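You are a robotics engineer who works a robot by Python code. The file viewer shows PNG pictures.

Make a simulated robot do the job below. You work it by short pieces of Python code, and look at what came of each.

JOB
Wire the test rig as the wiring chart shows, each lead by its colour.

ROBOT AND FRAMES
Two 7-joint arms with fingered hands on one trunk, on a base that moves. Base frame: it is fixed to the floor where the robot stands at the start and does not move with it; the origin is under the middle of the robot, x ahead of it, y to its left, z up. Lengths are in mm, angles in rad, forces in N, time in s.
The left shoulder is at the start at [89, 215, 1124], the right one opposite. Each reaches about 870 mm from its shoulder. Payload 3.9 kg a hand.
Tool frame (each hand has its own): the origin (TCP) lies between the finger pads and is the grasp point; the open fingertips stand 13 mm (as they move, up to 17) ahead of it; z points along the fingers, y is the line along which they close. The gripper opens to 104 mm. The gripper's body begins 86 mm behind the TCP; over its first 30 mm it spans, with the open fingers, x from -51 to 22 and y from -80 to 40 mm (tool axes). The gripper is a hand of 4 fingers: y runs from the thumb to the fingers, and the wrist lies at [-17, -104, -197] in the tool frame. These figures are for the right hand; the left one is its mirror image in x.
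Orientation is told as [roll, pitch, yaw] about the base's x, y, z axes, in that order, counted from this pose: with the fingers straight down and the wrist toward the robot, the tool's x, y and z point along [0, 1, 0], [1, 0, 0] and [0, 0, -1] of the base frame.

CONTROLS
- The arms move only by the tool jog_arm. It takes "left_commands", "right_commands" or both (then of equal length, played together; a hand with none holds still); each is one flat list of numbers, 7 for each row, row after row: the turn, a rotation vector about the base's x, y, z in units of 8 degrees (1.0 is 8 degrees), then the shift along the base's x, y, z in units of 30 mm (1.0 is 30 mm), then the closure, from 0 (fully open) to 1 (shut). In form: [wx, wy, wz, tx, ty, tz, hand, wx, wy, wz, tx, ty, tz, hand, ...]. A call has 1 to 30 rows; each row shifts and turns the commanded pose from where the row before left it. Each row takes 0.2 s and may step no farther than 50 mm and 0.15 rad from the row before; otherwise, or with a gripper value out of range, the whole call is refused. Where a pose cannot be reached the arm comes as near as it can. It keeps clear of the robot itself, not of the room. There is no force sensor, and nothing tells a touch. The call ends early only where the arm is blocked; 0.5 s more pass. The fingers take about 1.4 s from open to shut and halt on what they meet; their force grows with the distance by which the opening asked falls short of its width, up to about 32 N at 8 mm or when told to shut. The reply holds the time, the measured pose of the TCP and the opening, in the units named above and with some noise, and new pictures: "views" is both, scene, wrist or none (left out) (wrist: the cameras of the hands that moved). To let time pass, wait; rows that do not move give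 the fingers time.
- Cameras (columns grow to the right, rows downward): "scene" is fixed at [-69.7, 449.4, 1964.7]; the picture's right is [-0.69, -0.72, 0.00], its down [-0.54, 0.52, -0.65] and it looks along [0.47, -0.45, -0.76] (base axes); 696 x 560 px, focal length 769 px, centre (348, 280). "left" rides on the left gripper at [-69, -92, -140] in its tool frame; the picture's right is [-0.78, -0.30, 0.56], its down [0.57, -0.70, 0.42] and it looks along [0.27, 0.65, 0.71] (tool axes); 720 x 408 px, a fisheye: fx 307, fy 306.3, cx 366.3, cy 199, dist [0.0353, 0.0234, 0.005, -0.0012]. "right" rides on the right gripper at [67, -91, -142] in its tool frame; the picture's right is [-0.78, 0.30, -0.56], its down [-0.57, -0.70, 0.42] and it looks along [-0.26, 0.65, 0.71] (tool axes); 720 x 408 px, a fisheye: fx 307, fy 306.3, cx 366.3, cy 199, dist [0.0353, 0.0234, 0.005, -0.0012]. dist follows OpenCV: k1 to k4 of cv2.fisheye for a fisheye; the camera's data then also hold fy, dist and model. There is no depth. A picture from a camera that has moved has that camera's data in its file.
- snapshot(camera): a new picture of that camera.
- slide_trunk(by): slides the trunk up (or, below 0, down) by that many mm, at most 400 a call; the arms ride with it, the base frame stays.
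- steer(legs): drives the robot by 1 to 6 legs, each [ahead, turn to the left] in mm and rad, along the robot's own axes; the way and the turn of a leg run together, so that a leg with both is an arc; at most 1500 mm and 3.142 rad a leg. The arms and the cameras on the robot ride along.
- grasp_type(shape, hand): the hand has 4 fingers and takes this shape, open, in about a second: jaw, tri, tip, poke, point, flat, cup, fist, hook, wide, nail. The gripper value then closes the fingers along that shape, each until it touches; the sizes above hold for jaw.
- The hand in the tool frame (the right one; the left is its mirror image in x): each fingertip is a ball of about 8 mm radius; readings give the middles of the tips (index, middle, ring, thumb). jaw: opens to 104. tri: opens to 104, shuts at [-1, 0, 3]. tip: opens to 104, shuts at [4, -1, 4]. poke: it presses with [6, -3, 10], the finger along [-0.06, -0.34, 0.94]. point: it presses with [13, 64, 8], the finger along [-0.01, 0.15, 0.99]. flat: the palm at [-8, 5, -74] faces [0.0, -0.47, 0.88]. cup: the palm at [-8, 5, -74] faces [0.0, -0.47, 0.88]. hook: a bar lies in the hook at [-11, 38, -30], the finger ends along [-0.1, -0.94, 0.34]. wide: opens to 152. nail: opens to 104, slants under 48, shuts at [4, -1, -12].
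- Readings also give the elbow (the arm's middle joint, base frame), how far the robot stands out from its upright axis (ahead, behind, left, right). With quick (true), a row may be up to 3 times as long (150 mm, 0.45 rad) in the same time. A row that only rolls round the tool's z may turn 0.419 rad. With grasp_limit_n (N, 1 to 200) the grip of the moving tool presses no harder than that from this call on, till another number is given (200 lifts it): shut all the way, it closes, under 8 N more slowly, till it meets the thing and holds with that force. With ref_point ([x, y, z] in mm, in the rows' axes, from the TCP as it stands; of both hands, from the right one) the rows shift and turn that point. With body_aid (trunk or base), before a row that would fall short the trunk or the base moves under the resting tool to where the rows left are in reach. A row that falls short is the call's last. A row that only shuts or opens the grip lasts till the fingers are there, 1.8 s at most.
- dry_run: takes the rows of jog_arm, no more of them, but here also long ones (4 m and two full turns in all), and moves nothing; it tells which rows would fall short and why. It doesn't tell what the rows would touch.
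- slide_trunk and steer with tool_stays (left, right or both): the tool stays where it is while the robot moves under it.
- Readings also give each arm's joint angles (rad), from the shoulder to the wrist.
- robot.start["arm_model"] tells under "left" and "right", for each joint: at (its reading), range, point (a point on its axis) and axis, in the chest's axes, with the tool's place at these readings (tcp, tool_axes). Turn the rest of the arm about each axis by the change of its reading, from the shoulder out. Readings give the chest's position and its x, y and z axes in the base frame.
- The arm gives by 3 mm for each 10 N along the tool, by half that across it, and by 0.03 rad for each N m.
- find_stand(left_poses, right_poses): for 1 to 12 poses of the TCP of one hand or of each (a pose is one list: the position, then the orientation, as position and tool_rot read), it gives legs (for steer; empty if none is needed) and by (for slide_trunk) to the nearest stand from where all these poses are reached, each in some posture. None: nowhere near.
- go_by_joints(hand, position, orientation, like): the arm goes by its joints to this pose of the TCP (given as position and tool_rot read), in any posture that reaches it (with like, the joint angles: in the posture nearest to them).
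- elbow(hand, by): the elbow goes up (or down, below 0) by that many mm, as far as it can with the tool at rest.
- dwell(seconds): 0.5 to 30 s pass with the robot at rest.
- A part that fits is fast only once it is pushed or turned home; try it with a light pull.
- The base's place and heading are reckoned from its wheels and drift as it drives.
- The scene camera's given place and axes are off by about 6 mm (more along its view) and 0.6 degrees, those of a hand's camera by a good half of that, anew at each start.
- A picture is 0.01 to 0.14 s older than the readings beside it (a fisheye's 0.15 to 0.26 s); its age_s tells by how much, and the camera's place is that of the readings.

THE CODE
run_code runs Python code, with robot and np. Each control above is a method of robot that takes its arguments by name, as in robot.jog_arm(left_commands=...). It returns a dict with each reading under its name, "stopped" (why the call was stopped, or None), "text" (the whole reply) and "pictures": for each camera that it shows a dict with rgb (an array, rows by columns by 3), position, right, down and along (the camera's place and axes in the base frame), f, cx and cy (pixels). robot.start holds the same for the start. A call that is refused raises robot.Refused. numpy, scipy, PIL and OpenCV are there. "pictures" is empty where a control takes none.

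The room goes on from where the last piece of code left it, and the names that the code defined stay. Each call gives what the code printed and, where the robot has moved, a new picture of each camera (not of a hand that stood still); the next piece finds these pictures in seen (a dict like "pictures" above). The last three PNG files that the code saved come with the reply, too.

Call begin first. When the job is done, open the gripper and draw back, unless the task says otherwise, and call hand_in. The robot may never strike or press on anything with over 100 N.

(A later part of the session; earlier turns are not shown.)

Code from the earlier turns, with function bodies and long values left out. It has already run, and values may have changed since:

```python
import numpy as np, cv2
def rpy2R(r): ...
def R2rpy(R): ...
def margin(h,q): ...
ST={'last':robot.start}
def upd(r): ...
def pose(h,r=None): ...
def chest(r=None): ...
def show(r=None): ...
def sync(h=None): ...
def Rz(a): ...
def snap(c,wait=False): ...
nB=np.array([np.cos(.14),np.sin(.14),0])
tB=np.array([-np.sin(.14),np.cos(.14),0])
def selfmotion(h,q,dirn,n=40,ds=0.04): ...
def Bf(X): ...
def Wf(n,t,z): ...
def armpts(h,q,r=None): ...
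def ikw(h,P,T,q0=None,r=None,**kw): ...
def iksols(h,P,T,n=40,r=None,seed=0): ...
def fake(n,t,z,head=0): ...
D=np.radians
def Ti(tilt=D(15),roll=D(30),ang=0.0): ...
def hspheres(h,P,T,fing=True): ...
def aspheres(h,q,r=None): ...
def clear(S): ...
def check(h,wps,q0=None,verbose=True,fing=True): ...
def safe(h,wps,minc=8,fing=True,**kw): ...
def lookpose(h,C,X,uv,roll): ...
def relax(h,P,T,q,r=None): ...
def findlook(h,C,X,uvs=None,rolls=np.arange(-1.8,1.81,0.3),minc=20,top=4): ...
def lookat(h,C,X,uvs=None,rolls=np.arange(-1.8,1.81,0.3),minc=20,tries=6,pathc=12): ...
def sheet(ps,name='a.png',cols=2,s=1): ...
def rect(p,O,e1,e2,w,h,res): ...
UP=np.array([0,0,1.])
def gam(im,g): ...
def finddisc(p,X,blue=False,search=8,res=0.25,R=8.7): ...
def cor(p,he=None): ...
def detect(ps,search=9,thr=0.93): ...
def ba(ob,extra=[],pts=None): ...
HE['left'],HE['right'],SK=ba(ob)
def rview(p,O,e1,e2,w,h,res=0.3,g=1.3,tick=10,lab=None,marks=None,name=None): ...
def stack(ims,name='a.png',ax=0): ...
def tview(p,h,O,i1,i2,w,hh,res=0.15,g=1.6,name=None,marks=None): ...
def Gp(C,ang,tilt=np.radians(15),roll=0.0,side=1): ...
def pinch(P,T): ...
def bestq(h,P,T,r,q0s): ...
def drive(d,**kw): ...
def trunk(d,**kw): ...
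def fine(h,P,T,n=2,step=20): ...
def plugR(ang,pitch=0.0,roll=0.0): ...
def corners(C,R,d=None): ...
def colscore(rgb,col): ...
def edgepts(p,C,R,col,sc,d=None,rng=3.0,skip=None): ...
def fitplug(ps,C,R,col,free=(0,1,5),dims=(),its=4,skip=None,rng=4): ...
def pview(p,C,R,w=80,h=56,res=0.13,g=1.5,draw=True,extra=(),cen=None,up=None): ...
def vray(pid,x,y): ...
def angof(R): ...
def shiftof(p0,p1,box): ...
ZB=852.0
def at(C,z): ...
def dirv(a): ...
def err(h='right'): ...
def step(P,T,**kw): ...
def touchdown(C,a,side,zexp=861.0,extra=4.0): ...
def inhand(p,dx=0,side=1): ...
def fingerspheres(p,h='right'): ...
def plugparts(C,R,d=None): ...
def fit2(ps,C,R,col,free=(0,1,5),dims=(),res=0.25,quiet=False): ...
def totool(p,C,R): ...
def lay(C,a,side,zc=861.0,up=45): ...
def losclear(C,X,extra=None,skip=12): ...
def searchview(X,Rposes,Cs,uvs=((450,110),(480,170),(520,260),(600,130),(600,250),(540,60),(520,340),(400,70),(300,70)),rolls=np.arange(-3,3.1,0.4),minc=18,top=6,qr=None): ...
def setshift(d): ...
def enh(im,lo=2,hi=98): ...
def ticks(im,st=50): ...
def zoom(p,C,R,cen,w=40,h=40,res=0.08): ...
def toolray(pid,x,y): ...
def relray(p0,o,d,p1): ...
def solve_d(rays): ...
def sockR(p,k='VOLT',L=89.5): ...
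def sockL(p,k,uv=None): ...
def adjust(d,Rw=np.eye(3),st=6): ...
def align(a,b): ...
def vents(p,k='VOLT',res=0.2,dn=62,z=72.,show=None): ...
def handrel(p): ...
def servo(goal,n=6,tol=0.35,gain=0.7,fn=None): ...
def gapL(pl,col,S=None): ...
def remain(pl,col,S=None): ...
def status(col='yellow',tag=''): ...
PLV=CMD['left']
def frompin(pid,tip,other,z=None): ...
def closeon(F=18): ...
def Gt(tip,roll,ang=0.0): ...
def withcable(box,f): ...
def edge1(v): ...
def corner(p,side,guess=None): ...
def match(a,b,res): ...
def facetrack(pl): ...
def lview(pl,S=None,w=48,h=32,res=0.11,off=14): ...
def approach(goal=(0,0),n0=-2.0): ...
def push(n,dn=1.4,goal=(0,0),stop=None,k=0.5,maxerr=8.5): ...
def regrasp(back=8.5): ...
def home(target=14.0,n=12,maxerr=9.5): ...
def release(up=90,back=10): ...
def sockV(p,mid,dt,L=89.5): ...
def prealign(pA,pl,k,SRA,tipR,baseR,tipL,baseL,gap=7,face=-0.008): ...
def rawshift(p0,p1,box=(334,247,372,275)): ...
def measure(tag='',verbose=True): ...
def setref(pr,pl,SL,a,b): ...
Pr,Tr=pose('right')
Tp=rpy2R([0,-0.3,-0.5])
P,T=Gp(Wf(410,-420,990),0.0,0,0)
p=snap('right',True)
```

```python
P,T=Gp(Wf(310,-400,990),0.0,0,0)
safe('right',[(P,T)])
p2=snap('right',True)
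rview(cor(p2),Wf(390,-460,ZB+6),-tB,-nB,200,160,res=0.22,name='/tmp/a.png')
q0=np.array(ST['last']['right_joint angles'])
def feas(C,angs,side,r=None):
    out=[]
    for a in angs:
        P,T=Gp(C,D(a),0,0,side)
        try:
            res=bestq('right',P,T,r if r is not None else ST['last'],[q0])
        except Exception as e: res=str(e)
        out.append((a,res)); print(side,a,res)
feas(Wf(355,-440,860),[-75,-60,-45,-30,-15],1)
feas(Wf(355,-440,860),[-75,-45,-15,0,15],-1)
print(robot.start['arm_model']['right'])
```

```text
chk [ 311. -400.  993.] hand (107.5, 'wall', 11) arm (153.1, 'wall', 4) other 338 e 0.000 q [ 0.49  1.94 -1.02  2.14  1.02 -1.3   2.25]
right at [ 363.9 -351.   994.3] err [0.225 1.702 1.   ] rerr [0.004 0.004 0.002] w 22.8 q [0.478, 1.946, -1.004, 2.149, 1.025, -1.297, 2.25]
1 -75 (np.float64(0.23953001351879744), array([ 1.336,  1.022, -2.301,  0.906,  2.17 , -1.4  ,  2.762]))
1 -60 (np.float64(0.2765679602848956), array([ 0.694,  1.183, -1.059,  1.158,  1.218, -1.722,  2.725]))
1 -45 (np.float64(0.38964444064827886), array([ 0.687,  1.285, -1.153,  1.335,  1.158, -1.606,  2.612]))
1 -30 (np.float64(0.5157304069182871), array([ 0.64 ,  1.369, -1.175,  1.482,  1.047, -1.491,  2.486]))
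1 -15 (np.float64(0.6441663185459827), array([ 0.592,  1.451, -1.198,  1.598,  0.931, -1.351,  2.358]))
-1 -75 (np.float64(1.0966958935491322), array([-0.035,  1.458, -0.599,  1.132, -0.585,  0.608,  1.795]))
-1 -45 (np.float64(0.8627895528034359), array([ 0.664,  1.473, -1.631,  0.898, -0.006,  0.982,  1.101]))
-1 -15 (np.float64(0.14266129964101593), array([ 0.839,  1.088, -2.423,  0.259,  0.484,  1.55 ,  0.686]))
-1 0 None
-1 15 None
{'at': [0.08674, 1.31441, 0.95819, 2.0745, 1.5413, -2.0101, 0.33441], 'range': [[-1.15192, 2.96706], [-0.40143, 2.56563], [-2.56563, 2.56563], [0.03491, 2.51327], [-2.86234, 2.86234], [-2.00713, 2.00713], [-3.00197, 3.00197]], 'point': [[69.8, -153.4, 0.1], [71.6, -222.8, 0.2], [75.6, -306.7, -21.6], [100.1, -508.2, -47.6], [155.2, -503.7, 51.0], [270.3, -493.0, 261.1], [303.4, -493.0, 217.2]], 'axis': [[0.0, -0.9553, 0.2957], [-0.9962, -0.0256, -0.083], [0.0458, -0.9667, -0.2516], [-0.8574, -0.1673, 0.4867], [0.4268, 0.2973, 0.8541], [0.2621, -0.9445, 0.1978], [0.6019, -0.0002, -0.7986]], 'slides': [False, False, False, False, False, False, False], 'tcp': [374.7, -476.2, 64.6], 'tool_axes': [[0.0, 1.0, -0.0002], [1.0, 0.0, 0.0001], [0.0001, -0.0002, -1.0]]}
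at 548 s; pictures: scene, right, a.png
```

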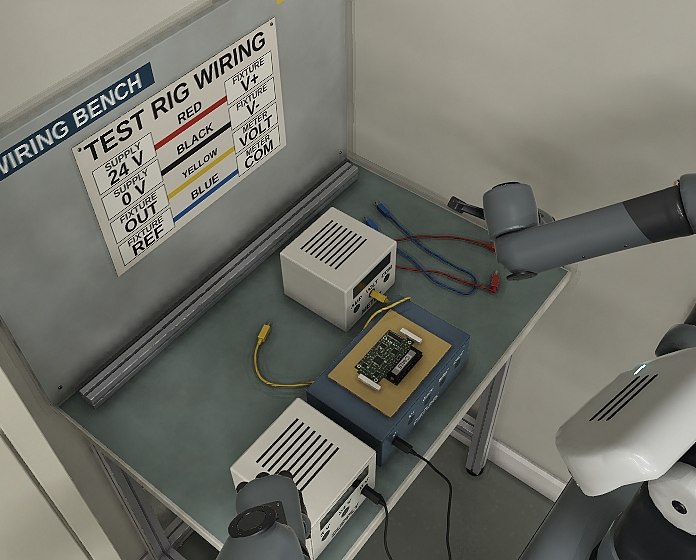

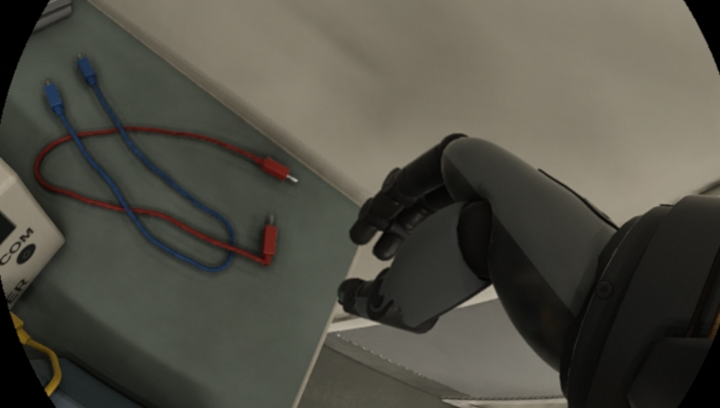

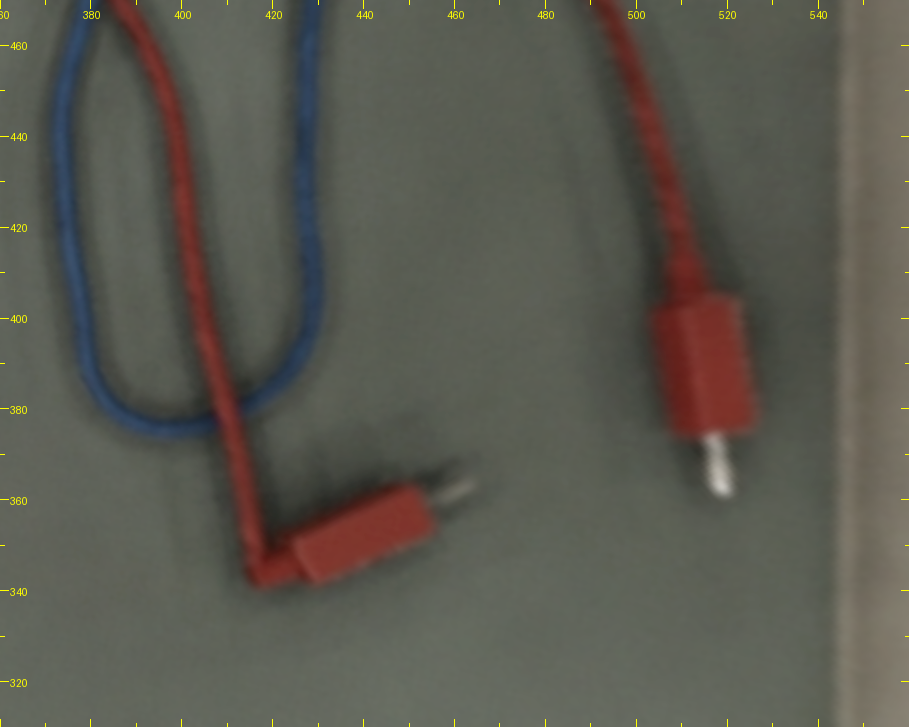

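```python
print(ST['last']['stands out'],ST['last']['trunk travel left (down, up)'])
CP,RP=fit2([p],Wf(628,-420,ZB+6),plugR(D(-18)),'blue')[:2]
CQ,RQ=fit2([p],Wf(637,-469,ZB+6),plugR(D(-20)),'blue')[:2]
print(Bf(CP),np.degrees(angof(RP)),Bf(CQ),np.degrees(angof(RQ)))
r0=fake(-100,160,1268,0); print(r0.keys(), r0['chest position'], r0['chest axes'], ST['last']['chest position'],ST['last']['chest axes'])
```

```text
[502.0, 244.0, 505.0, 610.0] [-722.0, 218.0]
fit2 [ 624.  -418.6  858. ] ang -19.5 pitch 0.0 rms 0.075 {}
fit2 [ 631.4 -467.6  858. ] ang -19.4 pitch 0.0 rms 0.069 {}
[ 623.996 -418.639  858.   ] -19.498241101778447 [ 631.423 -467.626  858.   ] -19.433332115973652
dict_keys(['chest position', 'chest axes']) [-121.348  144.48  1268.   ] [[ 0.99  0.14  0.  ]
 [-0.14  0.99  0.  ]
 [ 0.    0.    1.  ]] [-121.0, 144.8, 1266.2] [[0.9923, 0.1235, 0.0], [-0.1235, 0.9923, 0.0], [0.0, 0.0, 1.0]]
at 548 s; pictures: none, as the robot has not moved
```

```python
np.set_printoptions(precision=2,suppress=True,linewidth=160)
for n in [-60,-30,0]:
  for z in [1120,1200,1270]:
    for hd in [-0.018,0.15,0.3]:
        r0=fake(n,160,z,hd); row=[]
        for C,a in [(CP,angof(RP)),(CQ,angof(RQ))]:
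            P,T=Gp(at(C,860),a,0,0,1)
            res=bestq('right',P,T,r0,[q0,np.array([0.9,1.0,-1.1,0.9,1.0,-1.5,2.1])])
            if res is None: row.append(None)
            else:
                cl=clear(aspheres('right',res[1],r0))
                row.append((round(float(res[0]),2),res[1].round(2).tolist(),cl))
        print(n,z,hd,row)
```

```text
-60 1120 -0.018 [None, None]
-60 1120 0.15 [None, None]
-60 1120 0.3 [(0.63, [1.27, 1.3, -1.88, 0.77, 1.55, -1.38, 1.98], (43.8, 'met', 14)), None]
-60 1200 -0.018 [None, None]
-60 1200 0.15 [None, None]
-60 1200 0.3 [(0.4, [1.03, 1.07, -1.67, 0.43, 1.49, -1.3, 1.91], (44.0, 'met', 14)), None]
-60 1270 -0.018 [None, None]
-60 1270 0.15 [None, None]
-60 1270 0.3 [None, None]
-30 1120 -0.018 [None, None]
-30 1120 0.15 [(0.6, [1.38, 1.21, -1.92, 0.9, 1.51, -1.4, 2.06], (43.8, 'met', 14)), None]
-30 1120 0.3 [(0.64, [1.32, 1.48, -1.92, 1.07, 1.5, -1.37, 2.1], (43.8, 'met', 14)), (0.65, [1.18, 1.34, -1.82, 0.68, 1.55, -1.33, 1.87], (52.8, 'met', 14))]
-30 1200 -0.018 [None, None]
-30 1200 0.15 [(0.66, [1.21, 1.05, -1.9, 0.7, 1.55, -1.29, 2.06], (43.9, 'met', 14)), None]
-30 1200 0.3 [(0.74, [1.11, 1.34, -1.83, 0.92, 1.5, -1.26, 2.13], (43.8, 'met', 14)), None]
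-30 1270 -0.018 [None, None]
-30 1270 0.15 [None, None]
-30 1270 0.3 [(0.57, [0.93, 1.11, -1.73, 0.6, 1.52, -1.18, 2.06], (43.9, 'met', 14)), None]
0 1120 -0.018 [(0.58, [1.48, 1.04, -1.99, 0.93, 1.53, -1.41, 2.1], (43.8, 'met', 14)), None]
0 1120 0.15 [(0.6, [1.43, 1.37, -1.96, 1.16, 1.47, -1.4, 2.16], (43.8, 'met', 14)), (0.65, [1.31, 1.28, -1.86, 0.86, 1.48, -1.36, 1.97], (52.8, 'met', 14))]
0 1120 0.3 [(0.63, [1.33, 1.62, -1.9, 1.27, 1.43, -1.38, 2.18], (43.8, 'met', 14)), (0.69, [1.23, 1.53, -1.86, 1.01, 1.49, -1.31, 2.01], (52.8, 'met', 14))]
0 1200 -0.018 [(0.66, [1.29, 0.9, -1.9, 0.73, 1.49, -1.32, 2.09], (43.9, 'met', 14)), None]
0 1200 0.15 [(0.7, [1.22, 1.25, -1.86, 1.02, 1.44, -1.3, 2.2], (43.8, 'met', 14)), (0.59, [1.14, 1.09, -1.85, 0.62, 1.54, -1.24, 1.96], (52.8, 'met', 14))]
0 1200 0.3 [(0.74, [1.11, 1.49, -1.82, 1.16, 1.44, -1.25, 2.23], (43.8, 'met', 14)), (0.79, [1.02, 1.38, -1.78, 0.85, 1.51, -1.2, 2.03], (52.8, 'met', 14))]
0 1270 -0.018 [None, None]
0 1270 0.15 [(0.74, [1.05, 1.06, -1.77, 0.78, 1.42, -1.22, 2.17], (43.8, 'met', 14)), None]
0 1270 0.3 [(0.78, [0.83, 1.32, -1.56, 0.96, 1.34, -1.22, 2.22], (43.8, 'met', 14)), None]
at 548 s; pictures: none, as the robot has not moved
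```

```python
ql=np.array(ST['last']['left_joint angles'])
for n,z,hd in [(-5,1200,0.15),(-20,1180,0.25),(-100,1220,-0.018)]:
    r0=fake(n,160,z,hd); print('--',n,z,hd)
    for nm,(P,T) in [('P',Gp(at(CP,860),angof(RP),0,0,1)),('Q',Gp(at(CQ,860),angof(RQ),0,0,1)),('COM',Gt(SK['COM']+14*nB,D(45))),('COM-75',Gt(SK['COM']-75*nB,D(45))),('RA',Gp(Wf(352,-439,860),D(-69),0,0,1)),('REF',Gt(SK['REF'],D(33)))]:
        res=bestq('right',P,T,r0,[q0,np.array([0.9,1.0,-1.1,0.9,1.0,-1.5,2.1])])
        print(nm, None if res is None else (round(float(res[0]),2),res[1].round(2).tolist(),clear(aspheres('right',res[1],r0)),clear(hspheres('right',P,T,False))))
    res=bestq('left',*PLV,r0,[ql,np.array([0.5,1.5,-0.5,2.0,-1.5,1.0,0.0])]); print('PLV',None if res is None else (res,clear(aspheres('left',res[1],r0))))
print(R2rpy(PLV[1]))
```

```text
-- -5 1200 0.15
P (0.7, [1.22, 1.22, -1.87, 0.98, 1.45, -1.3, 2.18], (43.8, 'met', 14), (4.8, 'met', 1))
Q (0.47, [1.11, 1.02, -1.79, 0.5, 1.52, -1.26, 1.9], (52.8, 'met', 14), (11.8, 'bench', 13))
COM (0.79, [-0.35, 1.78, -0.05, 1.72, 1.89, -1.14, 1.69], (102.9, 'met', 14), (-2.9, 'met', 18))
COM-75 (0.4, [0.83, 2.16, -1.49, 2.04, 2.02, -0.87, 1.59], (142.3, 'met', 14), (22.8, 'bench', 13))
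RA (0.1, [-0.41, 1.4, 0.08, 1.68, 1.24, -1.91, 2.89], (79.1, 'met', 14), (11.8, 'bench', 13))
REF None
PLV ((np.float64(0.5106094632129403), array([ 1.69,  0.11, -1.54,  1.34, -2.32,  0.97, -1.49])), (-33.7, 'cab', 4))
-- -20 1180 0.25
P (0.69, [1.21, 1.35, -1.88, 1.01, 1.48, -1.3, 2.15], (43.8, 'met', 14), (4.8, 'met', 1))
Q (0.53, [1.08, 1.17, -1.78, 0.57, 1.55, -1.26, 1.89], (52.8, 'met', 14), (11.8, 'bench', 13))
COM (0.53, [0.92, 2.03, -1.48, 1.75, 2.09, -1.02, 1.58], (102.7, 'met', 14), (-2.9, 'met', 18))
COM-75 (0.29, [0.74, 2.28, -1.46, 2.02, 2.16, -0.86, 1.49], (142.0, 'met', 14), (22.8, 'bench', 13))
RA (0.26, [-0.86, 2.3, -0.23, 1.63, 2.2, -1.14, 2.74], (79.1, 'met', 14), (11.8, 'bench', 13))
REF None
PLV ((np.float64(0.39838064789688576), array([ 1.65, -0.  , -1.42,  1.2 , -2.31,  0.96, -1.69])), (-3.8, 'cab', 4))
-- -100 1220 -0.018
P None
Q None
COM (0.85, [1.26, 1.3, -1.63, 1.2, 2.0, -1.16, 1.58], (102.8, 'met', 14), (-2.9, 'met', 18))
COM-75 (0.87, [1.24, 1.61, -1.68, 1.64, 1.93, -1.04, 1.69], (142.0, 'met', 14), (22.8, 'bench', 13))
RA (0.21, [1.48, 1.19, -2.29, 1.17, 2.0, -1.42, 2.79], (79.2, 'met', 14), (11.8, 'bench', 13))
REF (0.12, [-0.26, 0.94, -0.01, 2.39, 0.89, -1.85, 2.12], (129.2, 'pcb2', 14), (7.1, 'fix', 17))
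PLV ((np.float64(0.6278039155337247), array([ 1.66,  0.23, -1.68,  1.12, -2.19,  0.77, -1.59])), (29.1, 'cab', 4))
[-0.2  -0.18 -0.03]
at 548 s; pictures: none, as the robot has not moved
```

```python
Tp=rpy2R([0,-0.3,-0.5])
safe('left',[(Wf(330,60,1160),Tp)])
P,T=Gp(Wf(450,-430,1020),D(-10),0,0)
safe('right',[(P,T)])
ql=np.array(ST['last']['left_joint angles']); qr=np.array(ST['last']['right_joint angles'])
for n,z,hd in [(-100,1200,-0.018),(-5,1200,-0.018),(-5,1200,0.15)]:
    r0=fake(n,160,z,hd)
    pts=armpts('left',ql,r0); print(np.array([Bf(x) for x in pts]).round(0).tolist()); print(clear(aspheres('left',ql,r0)))
    res=bestq('right',P,T,r0,[qr]); print(res,clear(aspheres('right',res[1],r0)))
```

```text
chk [ 330.   60. 1160.] hand (121.8, 'cab', 1) arm (113.0, 'cab', 12) other 223 e 0.183 q [-1.12  2.54  1.54  2.2  -1.94  0.67 -1.99]
NOT MOVED: left hand would fall short: row 2, 3 (row 2: joint 1, 2 at its end (1 is at the shoulder); short by 13.0 mm and 0.0 rad; another posture of the arm reaches the last pose; with body_aid the robot looks for a place from which the rows are in reach)
left fingertips at the last pose, as now bent (base frame): [[297.0, 108.0, 1211.0], [304.0, 126.0, 1211.0], [309.0, 145.0, 1216.0], [318.0, 82.0, 1183.0
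chk [ 451. -430. 1023.] hand (94.0, 'wall', 17) arm (153.4, 'wall', 4) other 325 e 0.000 q [ 0.81  1.39 -0.96  1.47  0.96 -1.65  2.02]
right at [ 503.7 -361.2 1024. ] err [-2.8   1.83  0.7 ] rerr [0. 0. 0.] w 22.8 q [0.81, 1.389, -0.969, 1.484, 0.963, -1.651, 2.023]
Traceback (most recent call last):
  File "code122", line 8, in <module>
    pts=armpts('left',ql,r0); print(np.array([Bf(x) for x in pts]).round(0).tolist()); print(clear(aspheres('left',ql,r0)))
                                    ~~~~~~~~^^^^^^^^^^^^^^^^^^^^^^
ValueError: setting an array element with a sequence. The requested array has an inhomogeneous shape after 1 dimensions. The detected shape was (3,) + inhomogeneous part.
at 550 s; pictures: scene, right
```

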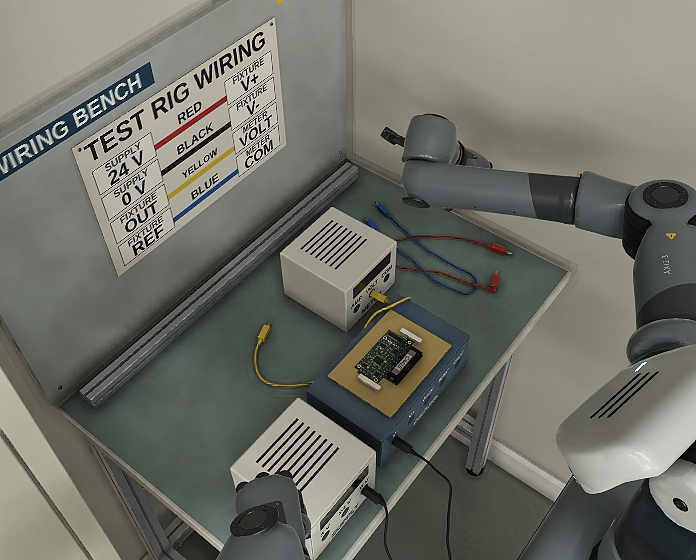

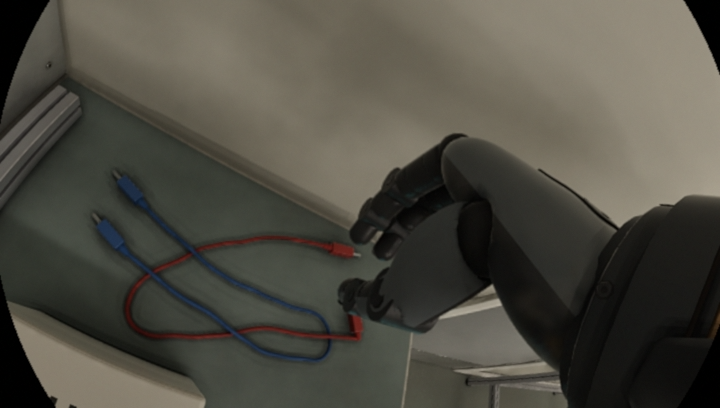

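```python
show()
ql=np.array(ST['last']['left_joint angles'])
print(armpts('left',ql))
print(Bf(np.array(ST['last']['left_elbow'])))
for dirn in (1,-1):
    out=selfmotion('left',ql,dirn,n=80)
    for q in out[::8]:
        q=np.array(q[0] if isinstance(q,tuple) else q)
        print(dirn,q.round(2),clear(aspheres('left',q)), Bf(aspheres('left',q)[4][:3]) if False else '')
```

```text
left [257.8, 257.7, 1091.0] [0.002, -0.299, -0.499] w 0.0 fist q [-0.663, 2.335, 0.846, 2.506, -2.29, 0.492, -1.686] elb [-9.3, 588.2, 1445.5]
right [503.7, -361.2, 1024.0] [-0.005, 0.001, -1.602] w 22.8 tri q [0.81, 1.389, -0.969, 1.484, 0.963, -1.651, 2.023] elb [148.1, -308.4, 1256.5]
t 549.6 base [-121.5, 143.5, 0.122] chest [-121.4, 144.3, 1269.0]
(array([[ -71.13,  305.44, 1269.16],
       [ -92.15,  371.54, 1273.31],
       [ -76.48,  439.02, 1325.53],
       [ -11.07,  589.44, 1447.76],
       [  62.5 ,  513.79, 1406.98],
       [ 127.66,  347.13, 1247.48],
       [ 166.8 ,  325.95, 1215.2 ]]), array([ 258.2 ,  257.53, 1090.18]), array([[ 0.48,  0.84,  0.26],
       [ 0.88, -0.46, -0.14],
       [ 0.  ,  0.29, -0.96]]))
[  72.87  583.74 1445.5 ]
at 550 s; pictures: none, as the robot has not moved
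```

```python
safe('left',[(Wf(350,130,1080),Tp)])
ql=np.array(ST['last']['left_joint angles'])
for dirn in (1,-1):
    out=selfmotion('left',ql,dirn,n=110)
    for q in out[::8]:
        print(dirn,q.round(2),clear(aspheres('left',q)), Bf(armpts('left',q)[0][3]).round(0), clear(aspheres('left',q,fake(-5,160,1200,0.15))))
```

```text
chk [ 350.  130. 1080.] hand (109.4, 'cab', 0) arm (96.9, 'cab', 12) other 275 e 0.099 q [-1.12  2.54  1.28  2.23 -2.25  0.56 -1.79]
NOT MOVED: left hand would fall short: row 2 (row 2: joint 1, 2 at its end (1 is at the shoulder); short by 28.0 mm and 0.0 rad; another posture of the arm reaches the last pose; with body_aid the robot looks for a place from which the rows are in reach)
left fingertips at the last pose, as now bent (base frame): [[307.0, 180.0, 1131.0], [314.0, 198.0, 1131.0], [320.0, 217.0, 1136.0], [328.0, 154.0, 1103.0]]
at 550 s; pictures: scene
```

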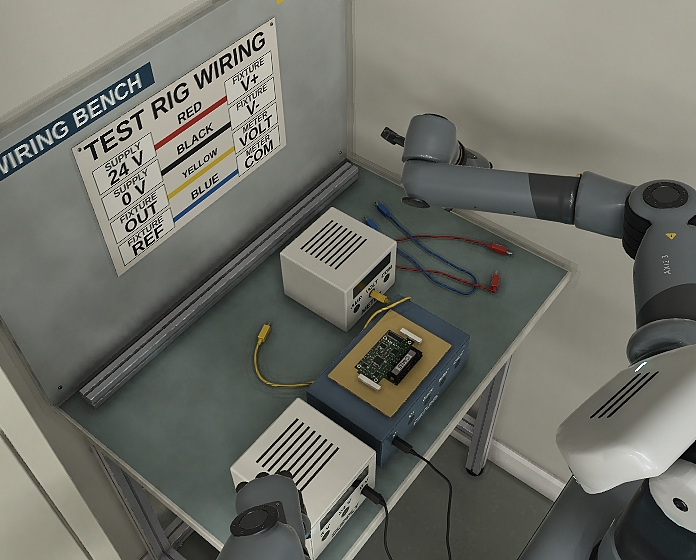

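```python
ql=np.array(ST['last']['left_joint angles'])
Pn=Wf(320,205,1060)
print(check('left',[(Pn,Tp)]))
q1=ikw('left',Pn,Tp,ql); print(q1)
q1=q1[0] if isinstance(q1,tuple) else q1
for dirn in (1,-1):
    out=selfmotion('left',q1,dirn,n=130)
    for q in out[::8]:
        print(dirn,q.round(2),clear(aspheres('left',q)), Bf(armpts('left',q)[0][3]).round(0), clear(aspheres('left',q,fake(-5,160,1200,0.15))))
```

```text
chk [ 320.  205. 1060.] hand (98.1, 'cab', 1) arm (117.5, 'cab', 13) other 328 e 0.000 q [-0.89  2.49  0.97  2.4  -2.52  0.52 -1.49]
[[ 98.1  117.5  327.75   0.  ]]
(array([-0.88,  2.49,  0.96,  2.4 , -2.52,  0.52, -1.48]), np.float64(6.626609708581614e-06))
1 [-0.86  2.5   0.94  2.41 -2.53  0.52 -1.45] (117.7, 'cab', 13) [ 116.  554. 1447.] (44.2, 'cab', 14)
-1 [-0.9   2.48  0.98  2.4  -2.51  0.52 -1.5 ] (117.4, 'cab', 13) [ 116.  560. 1441.] (44.2, 'cab', 14)
-1 [-1.09  2.41  1.13  2.38 -2.45  0.55 -1.68] (116.6, 'cab', 13) [ 115.  581. 1414.] (44.2, 'cab', 14)
at 550 s; pictures: none, as the robot has not moved
```

```python
for Pn in [Wf(280,330,1040),Wf(260,300,1030),Wf(300,280,1040)]:
    c=check('left',[(Pn,Tp)])
    q1=ikw('left',Pn,Tp,ql)[0]
    out=selfmotion('left',q1,-1,n=130)
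    for q in out[::10]:
        print(q.round(2),clear(aspheres('left',q)), Bf(armpts('left',q)[0][3]).round(0))
for s in iksols('left',Wf(350,130,1080),Tp)[:12]: print(s)
```

```text
chk [ 280.  330. 1040.] hand (48.2, 'cab', 5) arm (138.3, 'cab', 14) other 345 e 0.013 q [-1.12  1.72  0.77  2.43 -1.89  0.26 -2.87]
[-1.1   1.71  0.75  2.43 -1.88  0.26 -2.88] (149.6, 'cab', 14) [ -53.  664. 1336.]
chk [ 260.  300. 1030.] hand (76.8, 'cab', 5) arm (138.7, 'cab', 14) other 342 e 0.049 q [-1.12  1.83  0.82  2.48 -2.17  0.28 -2.48]
chk [ 300.  280. 1040.] hand (57.8, 'cab', 3) arm (129.8, 'cab', 14) other 349 e 0.001 q [-1.12  2.06  0.96  2.45 -2.42  0.38 -2.02]
[-0.96  2.08  0.82  2.47 -2.45  0.38 -1.94] (129.6, 'cab', 14) [  40.  635. 1389.]
[-0.02 -0.27 -0.67  2.35 -0.17 -1.54 -0.15]
[ 1.48  1.16 -1.36  2.31 -2.36  0.89 -1.93]
[-0.02 -0.26 -0.67  2.35 -0.17 -1.54 -0.14]
[ 2.11  1.03 -1.94  2.31 -2.46  0.69 -1.44]
[-0.01 -0.26 -0.67  2.35 -0.16 -1.54 -0.14]
[ 0.73  0.89 -0.67  2.3  -2.43  1.19 -2.45]
[-0.01 -0.26 -0.67  2.35 -0.16 -1.54 -0.14]
[ 0.13  0.03 -0.68  2.39 -0.01 -1.52  0.14]
[-0.01 -0.24 -0.67  2.35 -0.16 -1.54 -0.12]
[ 1.34  1.14 -1.23  2.31 -2.36  0.93 -2.01]
[-0.01 -0.24 -0.67  2.35 -0.16 -1.54 -0.12]
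[ 0.23  0.24 -0.72  2.41  0.09 -1.48  0.34]
at 550 s; pictures: none, as the robot has not moved
```

```python
def jpath(h,qa,qb,r=None,n=12):
    for s in np.linspace(0,1,n):
        q=qa+(qb-qa)*s; pts,P,T=armpts(h,q,r)
        print(round(s,2),Bf(P).round(0),'elb',Bf(pts[3]).round(0),clear(aspheres(h,q,r)),clear(hspheres(h,P,T)))
Pn=Wf(300,200,1110)
qb=ikw('left',Pn,Tp,np.array([1.48,1.16,-1.36,2.31,-2.36,0.89,-1.93]))[0]; print(qb)
jpath('left',ql,qb)
```

```text
[ 0.44  1.05 -0.3   2.48 -2.19  1.2  -2.61]
0.0 [ 292.  219. 1090.] elb [  71.  585. 1448.] (142.6, 'cab', 14) (109.5, 'cab', 3)
0.09 [ 321.  254. 1108.] elb [  47.  607. 1434.] (132.6, 'cab', 14) (71.2, 'cab', 3)
0.18 [ 341.  286. 1122.] elb [  27.  626. 1414.] (126.9, 'cab', 14) (40.0, 'cab', 3)
0.27 [ 353.  312. 1131.] elb [  11.  643. 1389.] (123.8, 'cab', 14) (14.0, 'cab', 5)
0.36 [ 360.  329. 1135.] elb [   1.  656. 1359.] (121.5, 'cab', 14) (-5.0, 'cab', 5)
0.45 [ 363.  338. 1134.] elb [  -2.  665. 1327.] (119.4, 'cab', 14) (-12.8, 'cab', 5)
0.55 [ 363.  336. 1130.] elb [   2.  670. 1293.] (117.1, 'cab', 14) (-14.0, 'cab', 5)
0.64 [ 360.  323. 1123.] elb [  12.  670. 1259.] (114.7, 'cab', 14) (-3.6, 'cab', 5)
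0.73 [ 354.  302. 1117.] elb [  28.  665. 1226.] (112.8, 'cab', 14) (15.9, 'cab', 3)
0.82 [ 344.  272. 1113.] elb [  49.  654. 1197.] (112.6, 'cab', 14) (41.5, 'cab', 3)
0.91 [ 329.  237. 1110.] elb [  75.  638. 1171.] (117.1, 'cab', 14) (76.7, 'cab', 3)
1.0 [ 308.  199. 1110.] elb [ 103.  616. 1151.] (124.4, 'cab', 13) (108.0, 'cab', 0)
at 550 s; pictures: none, as the robot has not moved
```

```python
drive(-140)
ql=np.array(ST['last']['left_joint angles'])
Pn=Wf(200,150,1110)
qb=ikw('left',Pn,Tp,np.array([1.48,1.16,-1.36,2.31,-2.36,0.89,-1.93]))[0]; print(qb)
jpath('left',ql,qb)
```

```text
base [-241.44  160.66 1269.  ] [-260.2, 124.6, 0.124] R [ 306.07 -426.58 1023.6 ] L [ 149.89  219.43 1090.1 ]
[ 1.53  1.28 -1.33  2.36 -2.23  0.85 -1.99]
0.0 [ 150.  219. 1091.] elb [ -70.  586. 1448.] (282.0, 'cab', 14) (176.5, 'sup', 13)
0.09 [ 187.  259. 1113.] elb [ -98.  603. 1442.] (267.0, 'cab', 14) (166.7, 'cab', 10)
0.18 [ 214.  291. 1134.] elb [-120.  621. 1428.] (257.1, 'cab', 14) (133.2, 'cab', 10)
0.27 [ 232.  313. 1150.] elb [-133.  636. 1407.] (249.5, 'cab', 14) (111.6, 'cab', 13)
0.36 [ 244.  321. 1160.] elb [-135.  649. 1382.] (242.3, 'cab', 14) (96.6, 'cab', 13)
0.45 [ 252.  315. 1164.] elb [-126.  657. 1357.] (234.8, 'cab', 14) (90.4, 'cab', 11)
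0.55 [ 256.  296. 1163.] elb [-107.  661. 1335.] (227.4, 'cab', 14) (93.8, 'cab', 10)
0.64 [ 255.  267. 1160.] elb [ -81.  658. 1320.] (221.1, 'cab', 14) (102.5, 'cab', 5)
0.73 [ 247.  232. 1153.] elb [ -49.  649. 1314.] (218.9, 'cab', 14) (122.8, 'cab', 5)
0.82 [ 234.  197. 1143.] elb [ -16.  634. 1317.] (223.5, 'cab', 14) (155.1, 'cab', 5)
0.91 [ 217.  168. 1129.] elb [  16.  613. 1330.] (227.4, 'cab', 13) (178.8, 'sup', 13)
1.0 [ 200.  150. 1110.] elb [  41.  587. 1353.] (219.2, 'cab', 9) (165.8, 'sup', 13)
at 552 s; pictures: scene, right, left
```

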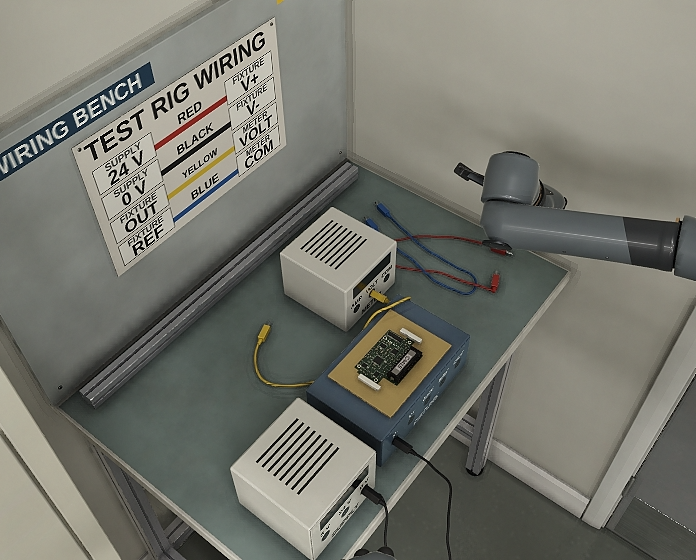

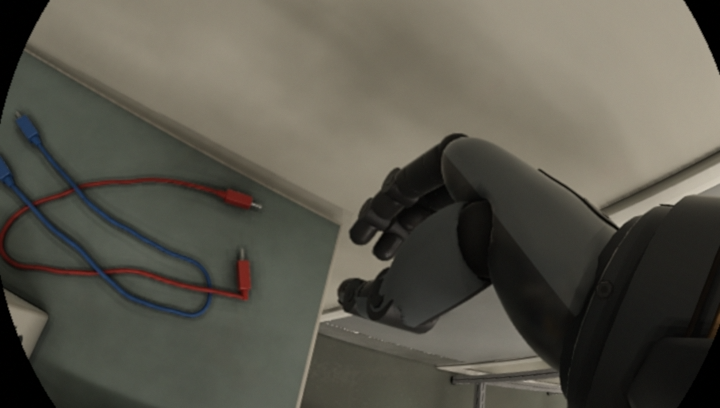

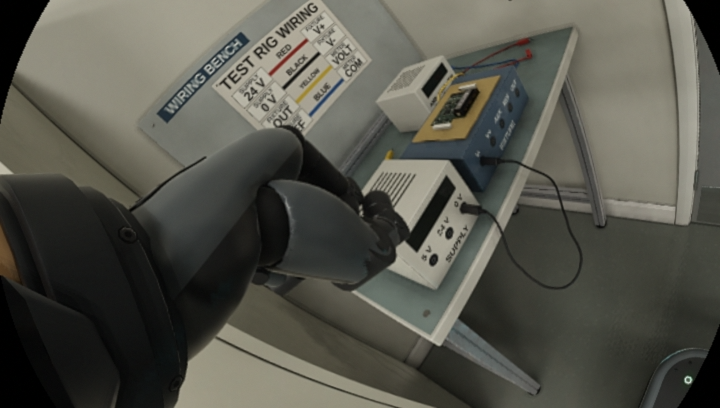

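```python
r=robot.go_by_joints(hand='left',position=list(map(float,Pn)),orientation=[0,-0.3,-0.5],like=list(map(float,qb))); upd(r); print(r['stopped']); sync(); show()
safe('left',[(Wf(210,30,1140),Tp)])
ql=np.array(ST['last']['left_joint angles'])
for n,z,hd in [(-5,1200,-0.018),(-5,1200,0.15)]:
    r0=fake(n,160,z,hd); pts,P,T=armpts('left',ql,r0); print(Bf(P),Bf(pts[3]),clear(aspheres('left',ql,r0)),clear(hspheres('left',P,T)))
```

```text
None
left [176.1, 176.9, 1110.7] [-0.003, -0.303, -0.5] w 0.0 fist q [1.478, 1.274, -1.297, 2.367, -2.25, 0.864, -2.0] elb [-40.5, 590.5, 1348.3]
right [363.1, -379.7, 1023.3] [-0.005, -0.001, -1.603] w 22.8 tri q [0.805, 1.388, -0.97, 1.484, 0.96, -1.646, 2.028] elb [4.1, -328.8, 1258.1]
t 557.0 base [-260.2, 124.6, 0.124] chest [-262.2, 126.1, 1274.1]
chk [ 210.   30. 1140.] hand (170.8, 'sup', 13) arm (163.2, 'cab', 9) other 190 e 0.000 q [ 1.61  0.81 -1.26  2.07 -2.25  1.08 -1.92]
left at [ 202.5   59.6 1141. ] err [-1.26  0.59  1.  ] rerr [ 0.01 -0.   -0.  ] w 0.0 q [1.613, 0.805, -1.253, 2.079, -2.246, 1.091, -1.927]
[ 445.15   28.41 1067.6 ] [ 357.13  474.38 1274.16] (-66.5, 'cab', 6) (101.8, 'sup', 16)
[ 460.82  105.53 1067.6 ] [ 299.47  530.5  1274.16] (-34.0, 'cab', 9) (101.8, 'sup', 16)
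at 558 s; pictures: scene, left
```

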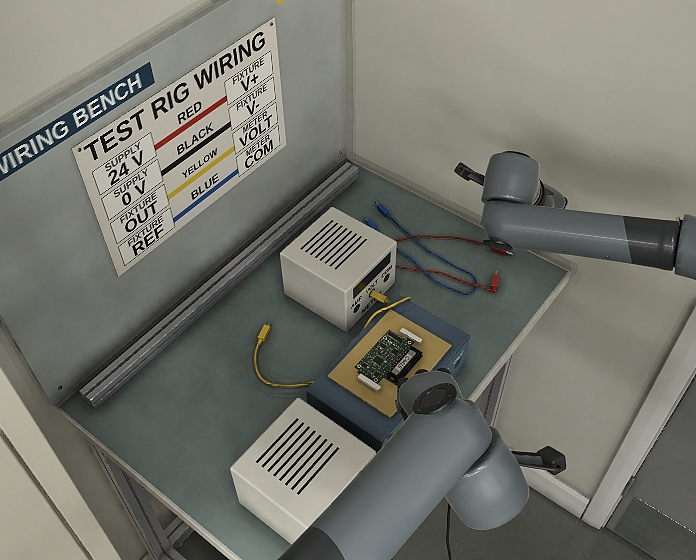

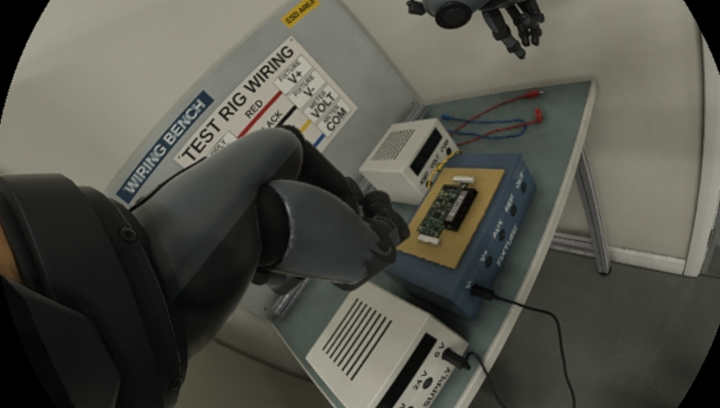

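```python
def ride(h,q,stands=[(-100,1220,-0.018),(-5,1200,-0.018),(-5,1200,0.15)]):
    for n,z,hd in stands:
        r0=fake(n,160,z,hd); pts,P,T=armpts(h,q,r0); print('  ride',Bf(P).round(0),Bf(pts[3]).round(0),clear(aspheres(h,q,r0)),clear(hspheres(h,P,T)))
for Pn,rp in [(Wf(60,420,1000),[0,-0.6,0.1]),(Wf(20,460,950),[0,-0.6,0.3]),(Wf(40,480,1000),[0,-0.3,0.0])]:
    wps=[(Wf(190,200,1100),Tp),(Pn,rpy2R(rp))]
    check('left',wps)
    q=np.array(ST['last']['left_joint angles'])
    P0,T0=pose('left')
    from scipy.spatial.transform import Rotation as Rot, Slerp
    for P1,T1 in wps:
        sl=Slerp([0,1],Rot.from_matrix([T0,T1]))
        for s in np.linspace(0,1,10): q=ikw('left',P0+(P1-P0)*s,sl(s).as_matrix(),q)[0]
        P0,T0=P1,T1
    ride('left',q)
```

```text
chk [ 190.  200. 1100.] hand (161.2, 'sup', 13) arm (168.6, 'cab', 9) other 203 e 0.000 q [ 1.42  1.49 -1.32  2.46 -2.23  0.74 -2.08]
chk [  60.  420. 1000.] hand (162.1, 'sup', 13) arm (257.6, 'cab', 14) other 328 e 0.206 q [-1.12  0.65  0.24  2.48 -2.6   0.09 -2.97]
  ride [244. 421. 918.] [-272.  525. 1126.] (265.3, 'cab', 14) (93.3, 'cab', 13)
  ride [339. 421. 898.] [-177.  525. 1106.] (170.3, 'cab', 14) (-1.7, 'cab', 13)
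  ride [291. 475. 898.] [-236.  491. 1106.] (221.5, 'cab', 14) (48.5, 'cab', 18)
chk [ 190.  200. 1100.] hand (161.2, 'sup', 13) arm (168.6, 'cab', 9) other 203 e 0.000 q [ 1.42  1.49 -1.32  2.46 -2.23  0.74 -2.08]
chk [ 20. 460. 950.] hand (160.7, 'sup', 13) arm (258.2, 'cab', 14) other 326 e 0.249 q [-1.12  0.35  0.2   2.48 -2.83  0.23 -2.94]
  ride [232. 457. 884.] [-291.  448. 1093.] (265.8, 'bench', 14) (104.6, 'cab', 18)
  ride [327. 457. 864.] [-196.  448. 1073.] (175.6, 'cab', 14) (9.6, 'cab', 18)
  ride [273. 509. 864.] [-241.  412. 1073.] (224.7, 'cab', 14) (63.2, 'cab', 18)
chk [ 190.  200. 1100.] hand (161.2, 'sup', 13) arm (168.6, 'cab', 9) other 203 e 0.000 q [ 1.42  1.49 -1.32  2.46 -2.23  0.74 -2.08]
chk [  40.  480. 1000.] hand (162.4, 'sup', 13) arm (255.4, 'cab', 14) other 330 e 0.204 q [-1.12  0.93  0.55  2.48 -2.22  0.52 -2.97]
  ride [234. 467. 925.] [-233.  592. 1170.] (225.4, 'cab', 14) (91.0, 'cab', 11)
  ride [329. 467. 905.] [-138.  592. 1150.] (130.4, 'cab', 14) (-4.0, 'cab', 11)
  ride [273. 518. 905.] [-208.  563. 1150.] (189.4, 'cab', 14) (53.7, 'cab', 11)
at 558 s; pictures: none, as the robot has not moved
```

```python
stands=[fake(-100,160,1220,-0.018),fake(-5,160,1200,-0.018),fake(-5,160,1200,0.15)]
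ql=np.array(ST['last']['left_joint angles']); res=[]
for n in [130,170,210]:
  for t in [50,110,170]:
    for z in [1110,1160]:
      for rp in [[0,-0.3,-0.5],[0,-0.8,-0.5],[0,-0.8,-0.9]]:
        q1,e=ikw('left',Wf(n,t,z),rpy2R(rp),ql)
        if e>1e-3: continue
        for q in [q1]+selfmotion('left',q1,-1,n=60)[::6]:
            c=min(min(clear(aspheres('left',q,r0))[0],clear(hspheres('left',*armpts('left',q,r0)[1:]))[0]) for r0 in stands)
            res.append((c,n,t,z,rp,q.round(2),margin('left',q),Bf(armpts('left',q)[0][3]).round(0)))
res.sort(key=lambda x:-x[0])
for x in res[:12]: print(x)
```

```text
(86.5, 210, 50, 1160, [0, -0.8, -0.5], array([ 2.83,  0.17, -2.2 ,  2.35, -2.83,  1.19, -0.07]), np.float64(0.029999999999999805), array([ -60.,  234., 1548.]))
(86.5, 210, 50, 1160, [0, -0.8, -0.5], array([ 2.85,  0.15, -2.21,  2.35, -2.83,  1.19, -0.05]), np.float64(0.0348044041477511), array([ -66.,  228., 1546.]))
(55.4, 130, 50, 1110, [0, -0.8, -0.5], array([ 2.45,  0.26, -1.95,  2.46, -2.8 ,  1.55, -0.45]), np.float64(0.05167117078601802), array([  35.,  268., 1502.]))
(55.4, 130, 50, 1110, [0, -0.8, -0.9], array([ 0.28,  0.72, -0.64,  2.39, -2.52,  0.56, -2.96]), np.float64(0.044024979083325366), array([ -62.,  554., 1061.]))
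(55.4, 170, 50, 1110, [0, -0.8, -0.5], array([ 2.56,  0.19, -2.08,  2.39, -2.83,  1.43, -0.29]), np.float64(0.03174281399882428), array([   9.,  247., 1514.]))
(55.4, 210, 50, 1110, [0, -0.8, -0.5], array([ 2.75, -0.03, -2.23,  2.28, -2.82,  1.31,  0.02]), np.float64(0.04051272408373796), array([ -44.,  189., 1505.]))
(55.4, 210, 50, 1110, [0, -0.8, -0.5], array([ 2.77, -0.06, -2.23,  2.28, -2.81,  1.31,  0.04]), np.float64(0.04939259503686211), array([ -50.,  183., 1504.]))
(55.4, 210, 50, 1110, [0, -0.8, -0.5], array([ 2.88, -0.19, -2.24,  2.26, -2.76,  1.28,  0.19]), np.float64(0.08505791683769814), array([ -86.,  154., 1488.]))
(50.2, 170, 110, 1110, [0, -0.3, -0.5], array([ 0.33,  0.26, -0.41,  2.41, -2.78,  1.59, -2.94]), np.float64(0.06564413904904809), array([ -41.,  437., 1016.]))
(49.9, 210, 110, 1160, [0, -0.8, -0.5], array([ 0.26,  0.58, -0.41,  2.48, -2.83,  0.93, -2.71]), np.float64(0.029999999999999805), array([ -61.,  526., 1042.]))
(49.9, 210, 110, 1160, [0, -0.8, -0.5], array([ 0.25,  0.56, -0.4 ,  2.48, -2.83,  0.93, -2.74]), np.float64(0.031689023273716366), array([ -65.,  521., 1038.]))
(49.8, 210, 110, 1160, [0, -0.8, -0.5], array([ 0.16,  0.43, -0.37,  2.47, -2.81,  0.93, -2.91]), np.float64(0.041434720894691246), array([ -90.,  490., 1014.]))
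at 558 s; pictures: none, as the robot has not moved
```

```python
for Pn,rp in [(Wf(175,90,1130),[0,-0.3,-0.5]),(Wf(160,70,1130),[0,-0.5,-0.7])]:
    q1,e=ikw('left',Pn,rpy2R(rp),ql); print(e)
    for q in [q1]+selfmotion('left',q1,-1,n=70)[::6]:
        print(q.round(2),Bf(armpts('left',q)[0][3]).round(0),[(clear(aspheres('left',q,r0))[:2],clear(hspheres('left',*armpts('left',q,r0)[1:]))[:2]) for r0 in stands[1:]])
```

```text
0.00035508873706921316
[ 1.56  1.02 -1.24  2.32 -2.26  1.08 -1.88] [  92.  534. 1349.] [((-42.8, 'cab'), (89.7, 'sup')), ((5.7, 'cab'), (74.6, 'cab'))]
[ 1.53  1.01 -1.22  2.32 -2.27  1.09 -1.89] [  92.  535. 1343.] [((-43.4, 'cab'), (89.7, 'sup')), ((5.3, 'cab'), (74.6, 'cab'))]
[ 1.38  0.98 -1.09  2.32 -2.29  1.16 -1.98] [  95.  539. 1306.] [((-45.9, 'cab'), (89.7, 'sup')), ((3.6, 'cab'), (74.6, 'cab'))]
[ 1.23  0.93 -0.96  2.32 -2.33  1.24 -2.08] [  94.  539. 1267.] [((-46.1, 'cab'), (89.7, 'sup')), ((3.6, 'cab'), (74.6, 'cab'))]
[ 1.08  0.85 -0.84  2.32 -2.37  1.31 -2.18] [  90.  535. 1226.] [((-43.8, 'cab'), (89.7, 'sup')), ((5.7, 'cab'), (74.6, 'cab'))]
[ 0.95  0.77 -0.73  2.33 -2.42  1.39 -2.29] [  82.  526. 1184.] [((-38.5, 'cab'), (89.7, 'sup')), ((10.1, 'cab'), (74.6, 'cab'))]
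[ 0.83  0.66 -0.64  2.33 -2.49  1.46 -2.41] [  69.  511. 1144.] [((-30.0, 'cab'), (89.7, 'sup')), ((17.2, 'cab'), (74.6, 'cab'))]
[ 0.71  0.55 -0.56  2.34 -2.56  1.53 -2.53] [  52.  491. 1106.] [((-18.1, 'cab'), (89.7, 'sup')), ((26.8, 'cab'), (74.6, 'cab'))]
[ 0.61  0.42 -0.5   2.35 -2.64  1.58 -2.66] [  31.  466. 1072.] [((-3.1, 'cab'), (89.7, 'sup')), ((38.6, 'cab'), (74.6, 'cab'))]
[ 0.51  0.3  -0.45  2.36 -2.73  1.63 -2.8 ] [   7.  438. 1044.] [((14.7, 'cab'), (89.7, 'sup')), ((49.4, 'cab'), (74.6, 'cab'))]
[ 0.41  0.16 -0.42  2.37 -2.83  1.66 -2.94] [ -20.  406. 1022.] [((37.4, 'cab'), (89.7, 'sup')), ((62.2, 'cab'), (74.6, 'cab'))]
2.1279807684954224e-05
[ 1.47  1.08 -1.26  2.43 -2.54  0.87 -1.84] [  82.  553. 1332.] [((-29.6, 'cab'), (84.0, 'sup')), ((21.8, 'cab'), (67.1, 'cab'))]
[ 1.44  1.07 -1.23  2.43 -2.54  0.87 -1.86] [  82.  555. 1326.] [((-29.8, 'cab'), (84.0, 'sup')), ((21.8, 'cab'), (67.1, 'cab'))]
[ 1.29  1.05 -1.11  2.42 -2.52  0.91 -1.98] [  80.  561. 1291.] [((-30.1, 'cab'), (84.0, 'sup')), ((22.7, 'cab'), (66.9, 'cab'))]
[ 1.13  1.01 -0.98  2.42 -2.5   0.95 -2.1 ] [  75.  563. 1254.] [((-28.4, 'cab'), (84.0, 'sup')), ((25.0, 'cab'), (67.0, 'cab'))]
[ 0.99  0.94 -0.87  2.41 -2.5   1.   -2.23] [  67.  562. 1216.] [((-24.2, 'cab'), (84.0, 'sup')), ((29.3, 'cab'), (67.0, 'cab'))]
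[ 0.85  0.87 -0.76  2.41 -2.5   1.05 -2.37] [  56.  555. 1175.] [((-17.2, 'cab'), (84.0, 'sup')), ((35.8, 'cab'), (67.0, 'cab'))]
[ 0.71  0.77 -0.67  2.4  -2.52  1.1  -2.5 ] [  40.  544. 1135.] [((-7.1, 'cab'), (84.0, 'sup')), ((44.7, 'cab'), (67.0, 'cab'))]
[ 0.59  0.66 -0.59  2.4  -2.54  1.16 -2.64] [  21.  526. 1096.] [((6.4, 'cab'), (84.0, 'sup')), ((50.5, 'cab'), (67.0, 'cab'))]
[ 0.48  0.53 -0.52  2.4  -2.57  1.21 -2.79] [  -3.  502. 1061.] [((23.0, 'cab'), (84.0, 'sup')), ((57.5, 'cab'), (67.0, 'cab'))]
[ 0.37  0.4  -0.47  2.4  -2.61  1.26 -2.93] [ -30.  473. 1032.] [((42.2, 'cab'), (84.0, 'sup')), ((66.3, 'cab'), (67.0, 'cab'))]
at 558 s; pictures: none, as the robot has not moved
```

```python
safe('left',[(Wf(165,30,1160),rpy2R([0,-0.5,-0.7]))])
ql=np.array(ST['last']['left_joint angles'])
for n,t,z,hd in [(-100,160,1270,-0.016),(-60,163,1270,0.117),(-20,170,1270,0.25),(-20,170,1180,0.25)]:
    r0=fake(n,t,z,hd); pts,P,T=armpts('left',ql,r0); print(Bf(P).round(0),Bf(pts[3]).round(0),clear(aspheres('left',ql,r0)),clear(hspheres('left',P,T)))
r0=fake(-20,170,1180,0.25); qr=np.array(ST['last']['right_joint angles'])
for nm,(P,T) in [('now',Gp(Wf(450,-430,1020),D(-10),0,0)),('P',Gp(at(CP,860),D(-15),0,0,1)),('Q',Gp(at(CQ,860),angof(RQ),0,0,1))]:
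    print(nm,bestq('right',P,T,r0,[qr]))
```

```text
chk [ 165.   30. 1160.] hand (204.1, 'sup', 13) arm (171.4, 'cab', 9) other 187 e 0.000 q [ 1.55  0.93 -1.21  2.32 -2.45  0.94 -1.86]
left at [ 160.8   50.7 1160.9] err [ 1.6  -2.03  0.9 ] rerr [0. 0. 0.] w 0.0 q [1.548, 0.934, -1.206, 2.316, -2.438, 0.942, -1.869]
[ 306.   28. 1157.] [ 246.  513. 1338.] (47.4, 'cab', 4) (183.7, 'cab', 0)
[ 360.   86. 1157.] [ 236.  558. 1338.] (43.8, 'cab', 9) (129.1, 'cab', 0)
[ 406.  150. 1157.] [ 221.  601. 1338.] (44.5, 'cab', 9) (76.0, 'cab', 0)
[ 406.  150. 1067.] [ 221.  601. 1248.] (44.5, 'cab', 9) (76.0, 'cab', 0)
now (np.float64(0.3123643605976416), array([ 1.24,  2.25, -1.63,  1.95,  1.26, -1.46,  2.03]))
P (np.float64(0.7404073268312796), array([ 1.14,  1.39, -1.78,  1.04,  1.4 , -1.27,  2.09]))
Q None
at 559 s; pictures: scene, left
```

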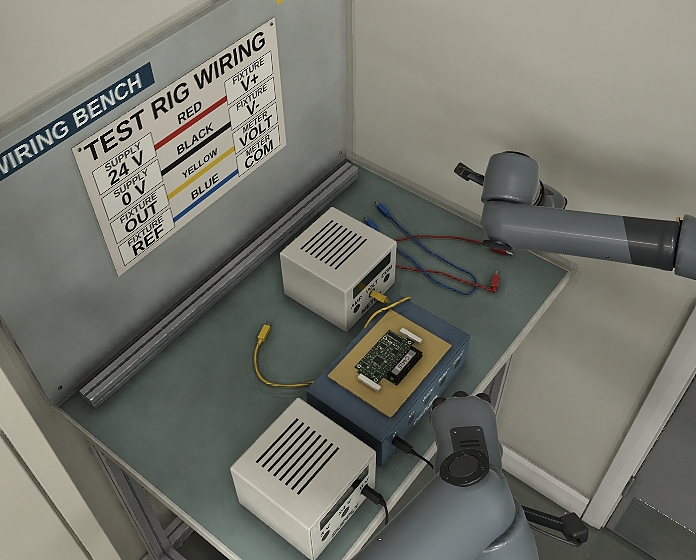

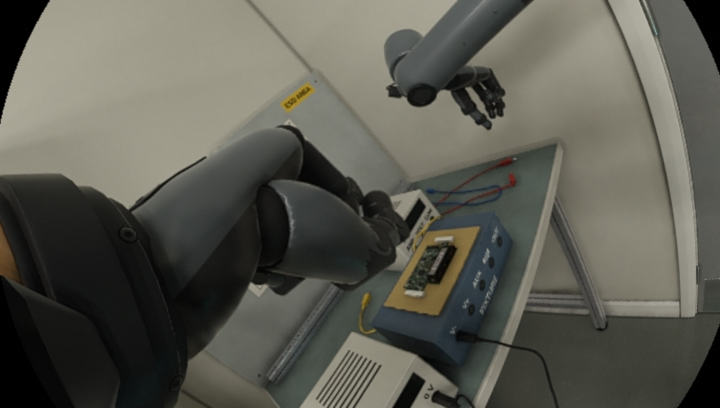

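```python
drive(138)
def steer(legs,**kw):
    r_=upd(robot.steer(legs=legs,**kw)); print(r_['stopped'] if r_ else None); upd(robot.dwell(seconds=0.5)); sync(); print('base',Bf(chest()[0]),ST['last']['robot x, y, heading'],'R',Bf(pose('right')[0]),'L',Bf(pose('left')[0]))
P,T=Gp(Wf(480,-430,1020),D(-10),0,0)
safe('right',[(P,T)])
steer([[80,0.25]],tool_stays='right')
trunk(-90,tool_stays='right')
show()
```

```text
base [ -95.35  157.55 1274.6 ] [-118.1, 143.4, 0.119] R [ 451.23 -431.29 1022.1 ] L [ 309.84   25.11 1159.7 ]
chk [ 481. -430. 1023.] hand (93.4, 'wall', 17) arm (178.1, 'wall', 4) other 183 e 0.000 q [ 0.88  1.28 -1.    1.33  0.92 -1.64  1.98]
right at [ 536.  -357.  1024.8] err [-0.21  1.84  1.5 ] rerr [0.   0.01 0.  ] w 22.8 q [0.885, 1.274, -0.993, 1.325, 0.92, -1.655, 1.97]
None
base [ -17.34  167.16 1272.7 ] [-38.3, 160.8, 0.372] R [ 482.65 -426.22 1023.4 ] L [ 410.27  140.12 1159.9 ]
base [ -18.04  167.25 1185.4 ] R [ 482.76 -426.84 1024.3 ] L [ 409.77  141.6  1070.  ]
left [386.0, 197.4, 1070.0] [-0.002, -0.493, -0.439] w 0.0 fist q [1.543, 0.929, -1.208, 2.313, -2.442, 0.948, -1.868] elb [145.1, 619.5, 1253.1]
right [537.6, -355.3, 1024.3] [0.002, -0.003, -1.602] w 22.8 tri q [0.414, 2.21, -0.915, 1.861, 1.461, -1.309, 2.079] elb [190.5, -246.7, 1342.1]
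t 568.5 base [-38.3, 160.8, 0.372] chest [-41.2, 163.1, 1185.4]
at 568 s; pictures: scene, right, left
```

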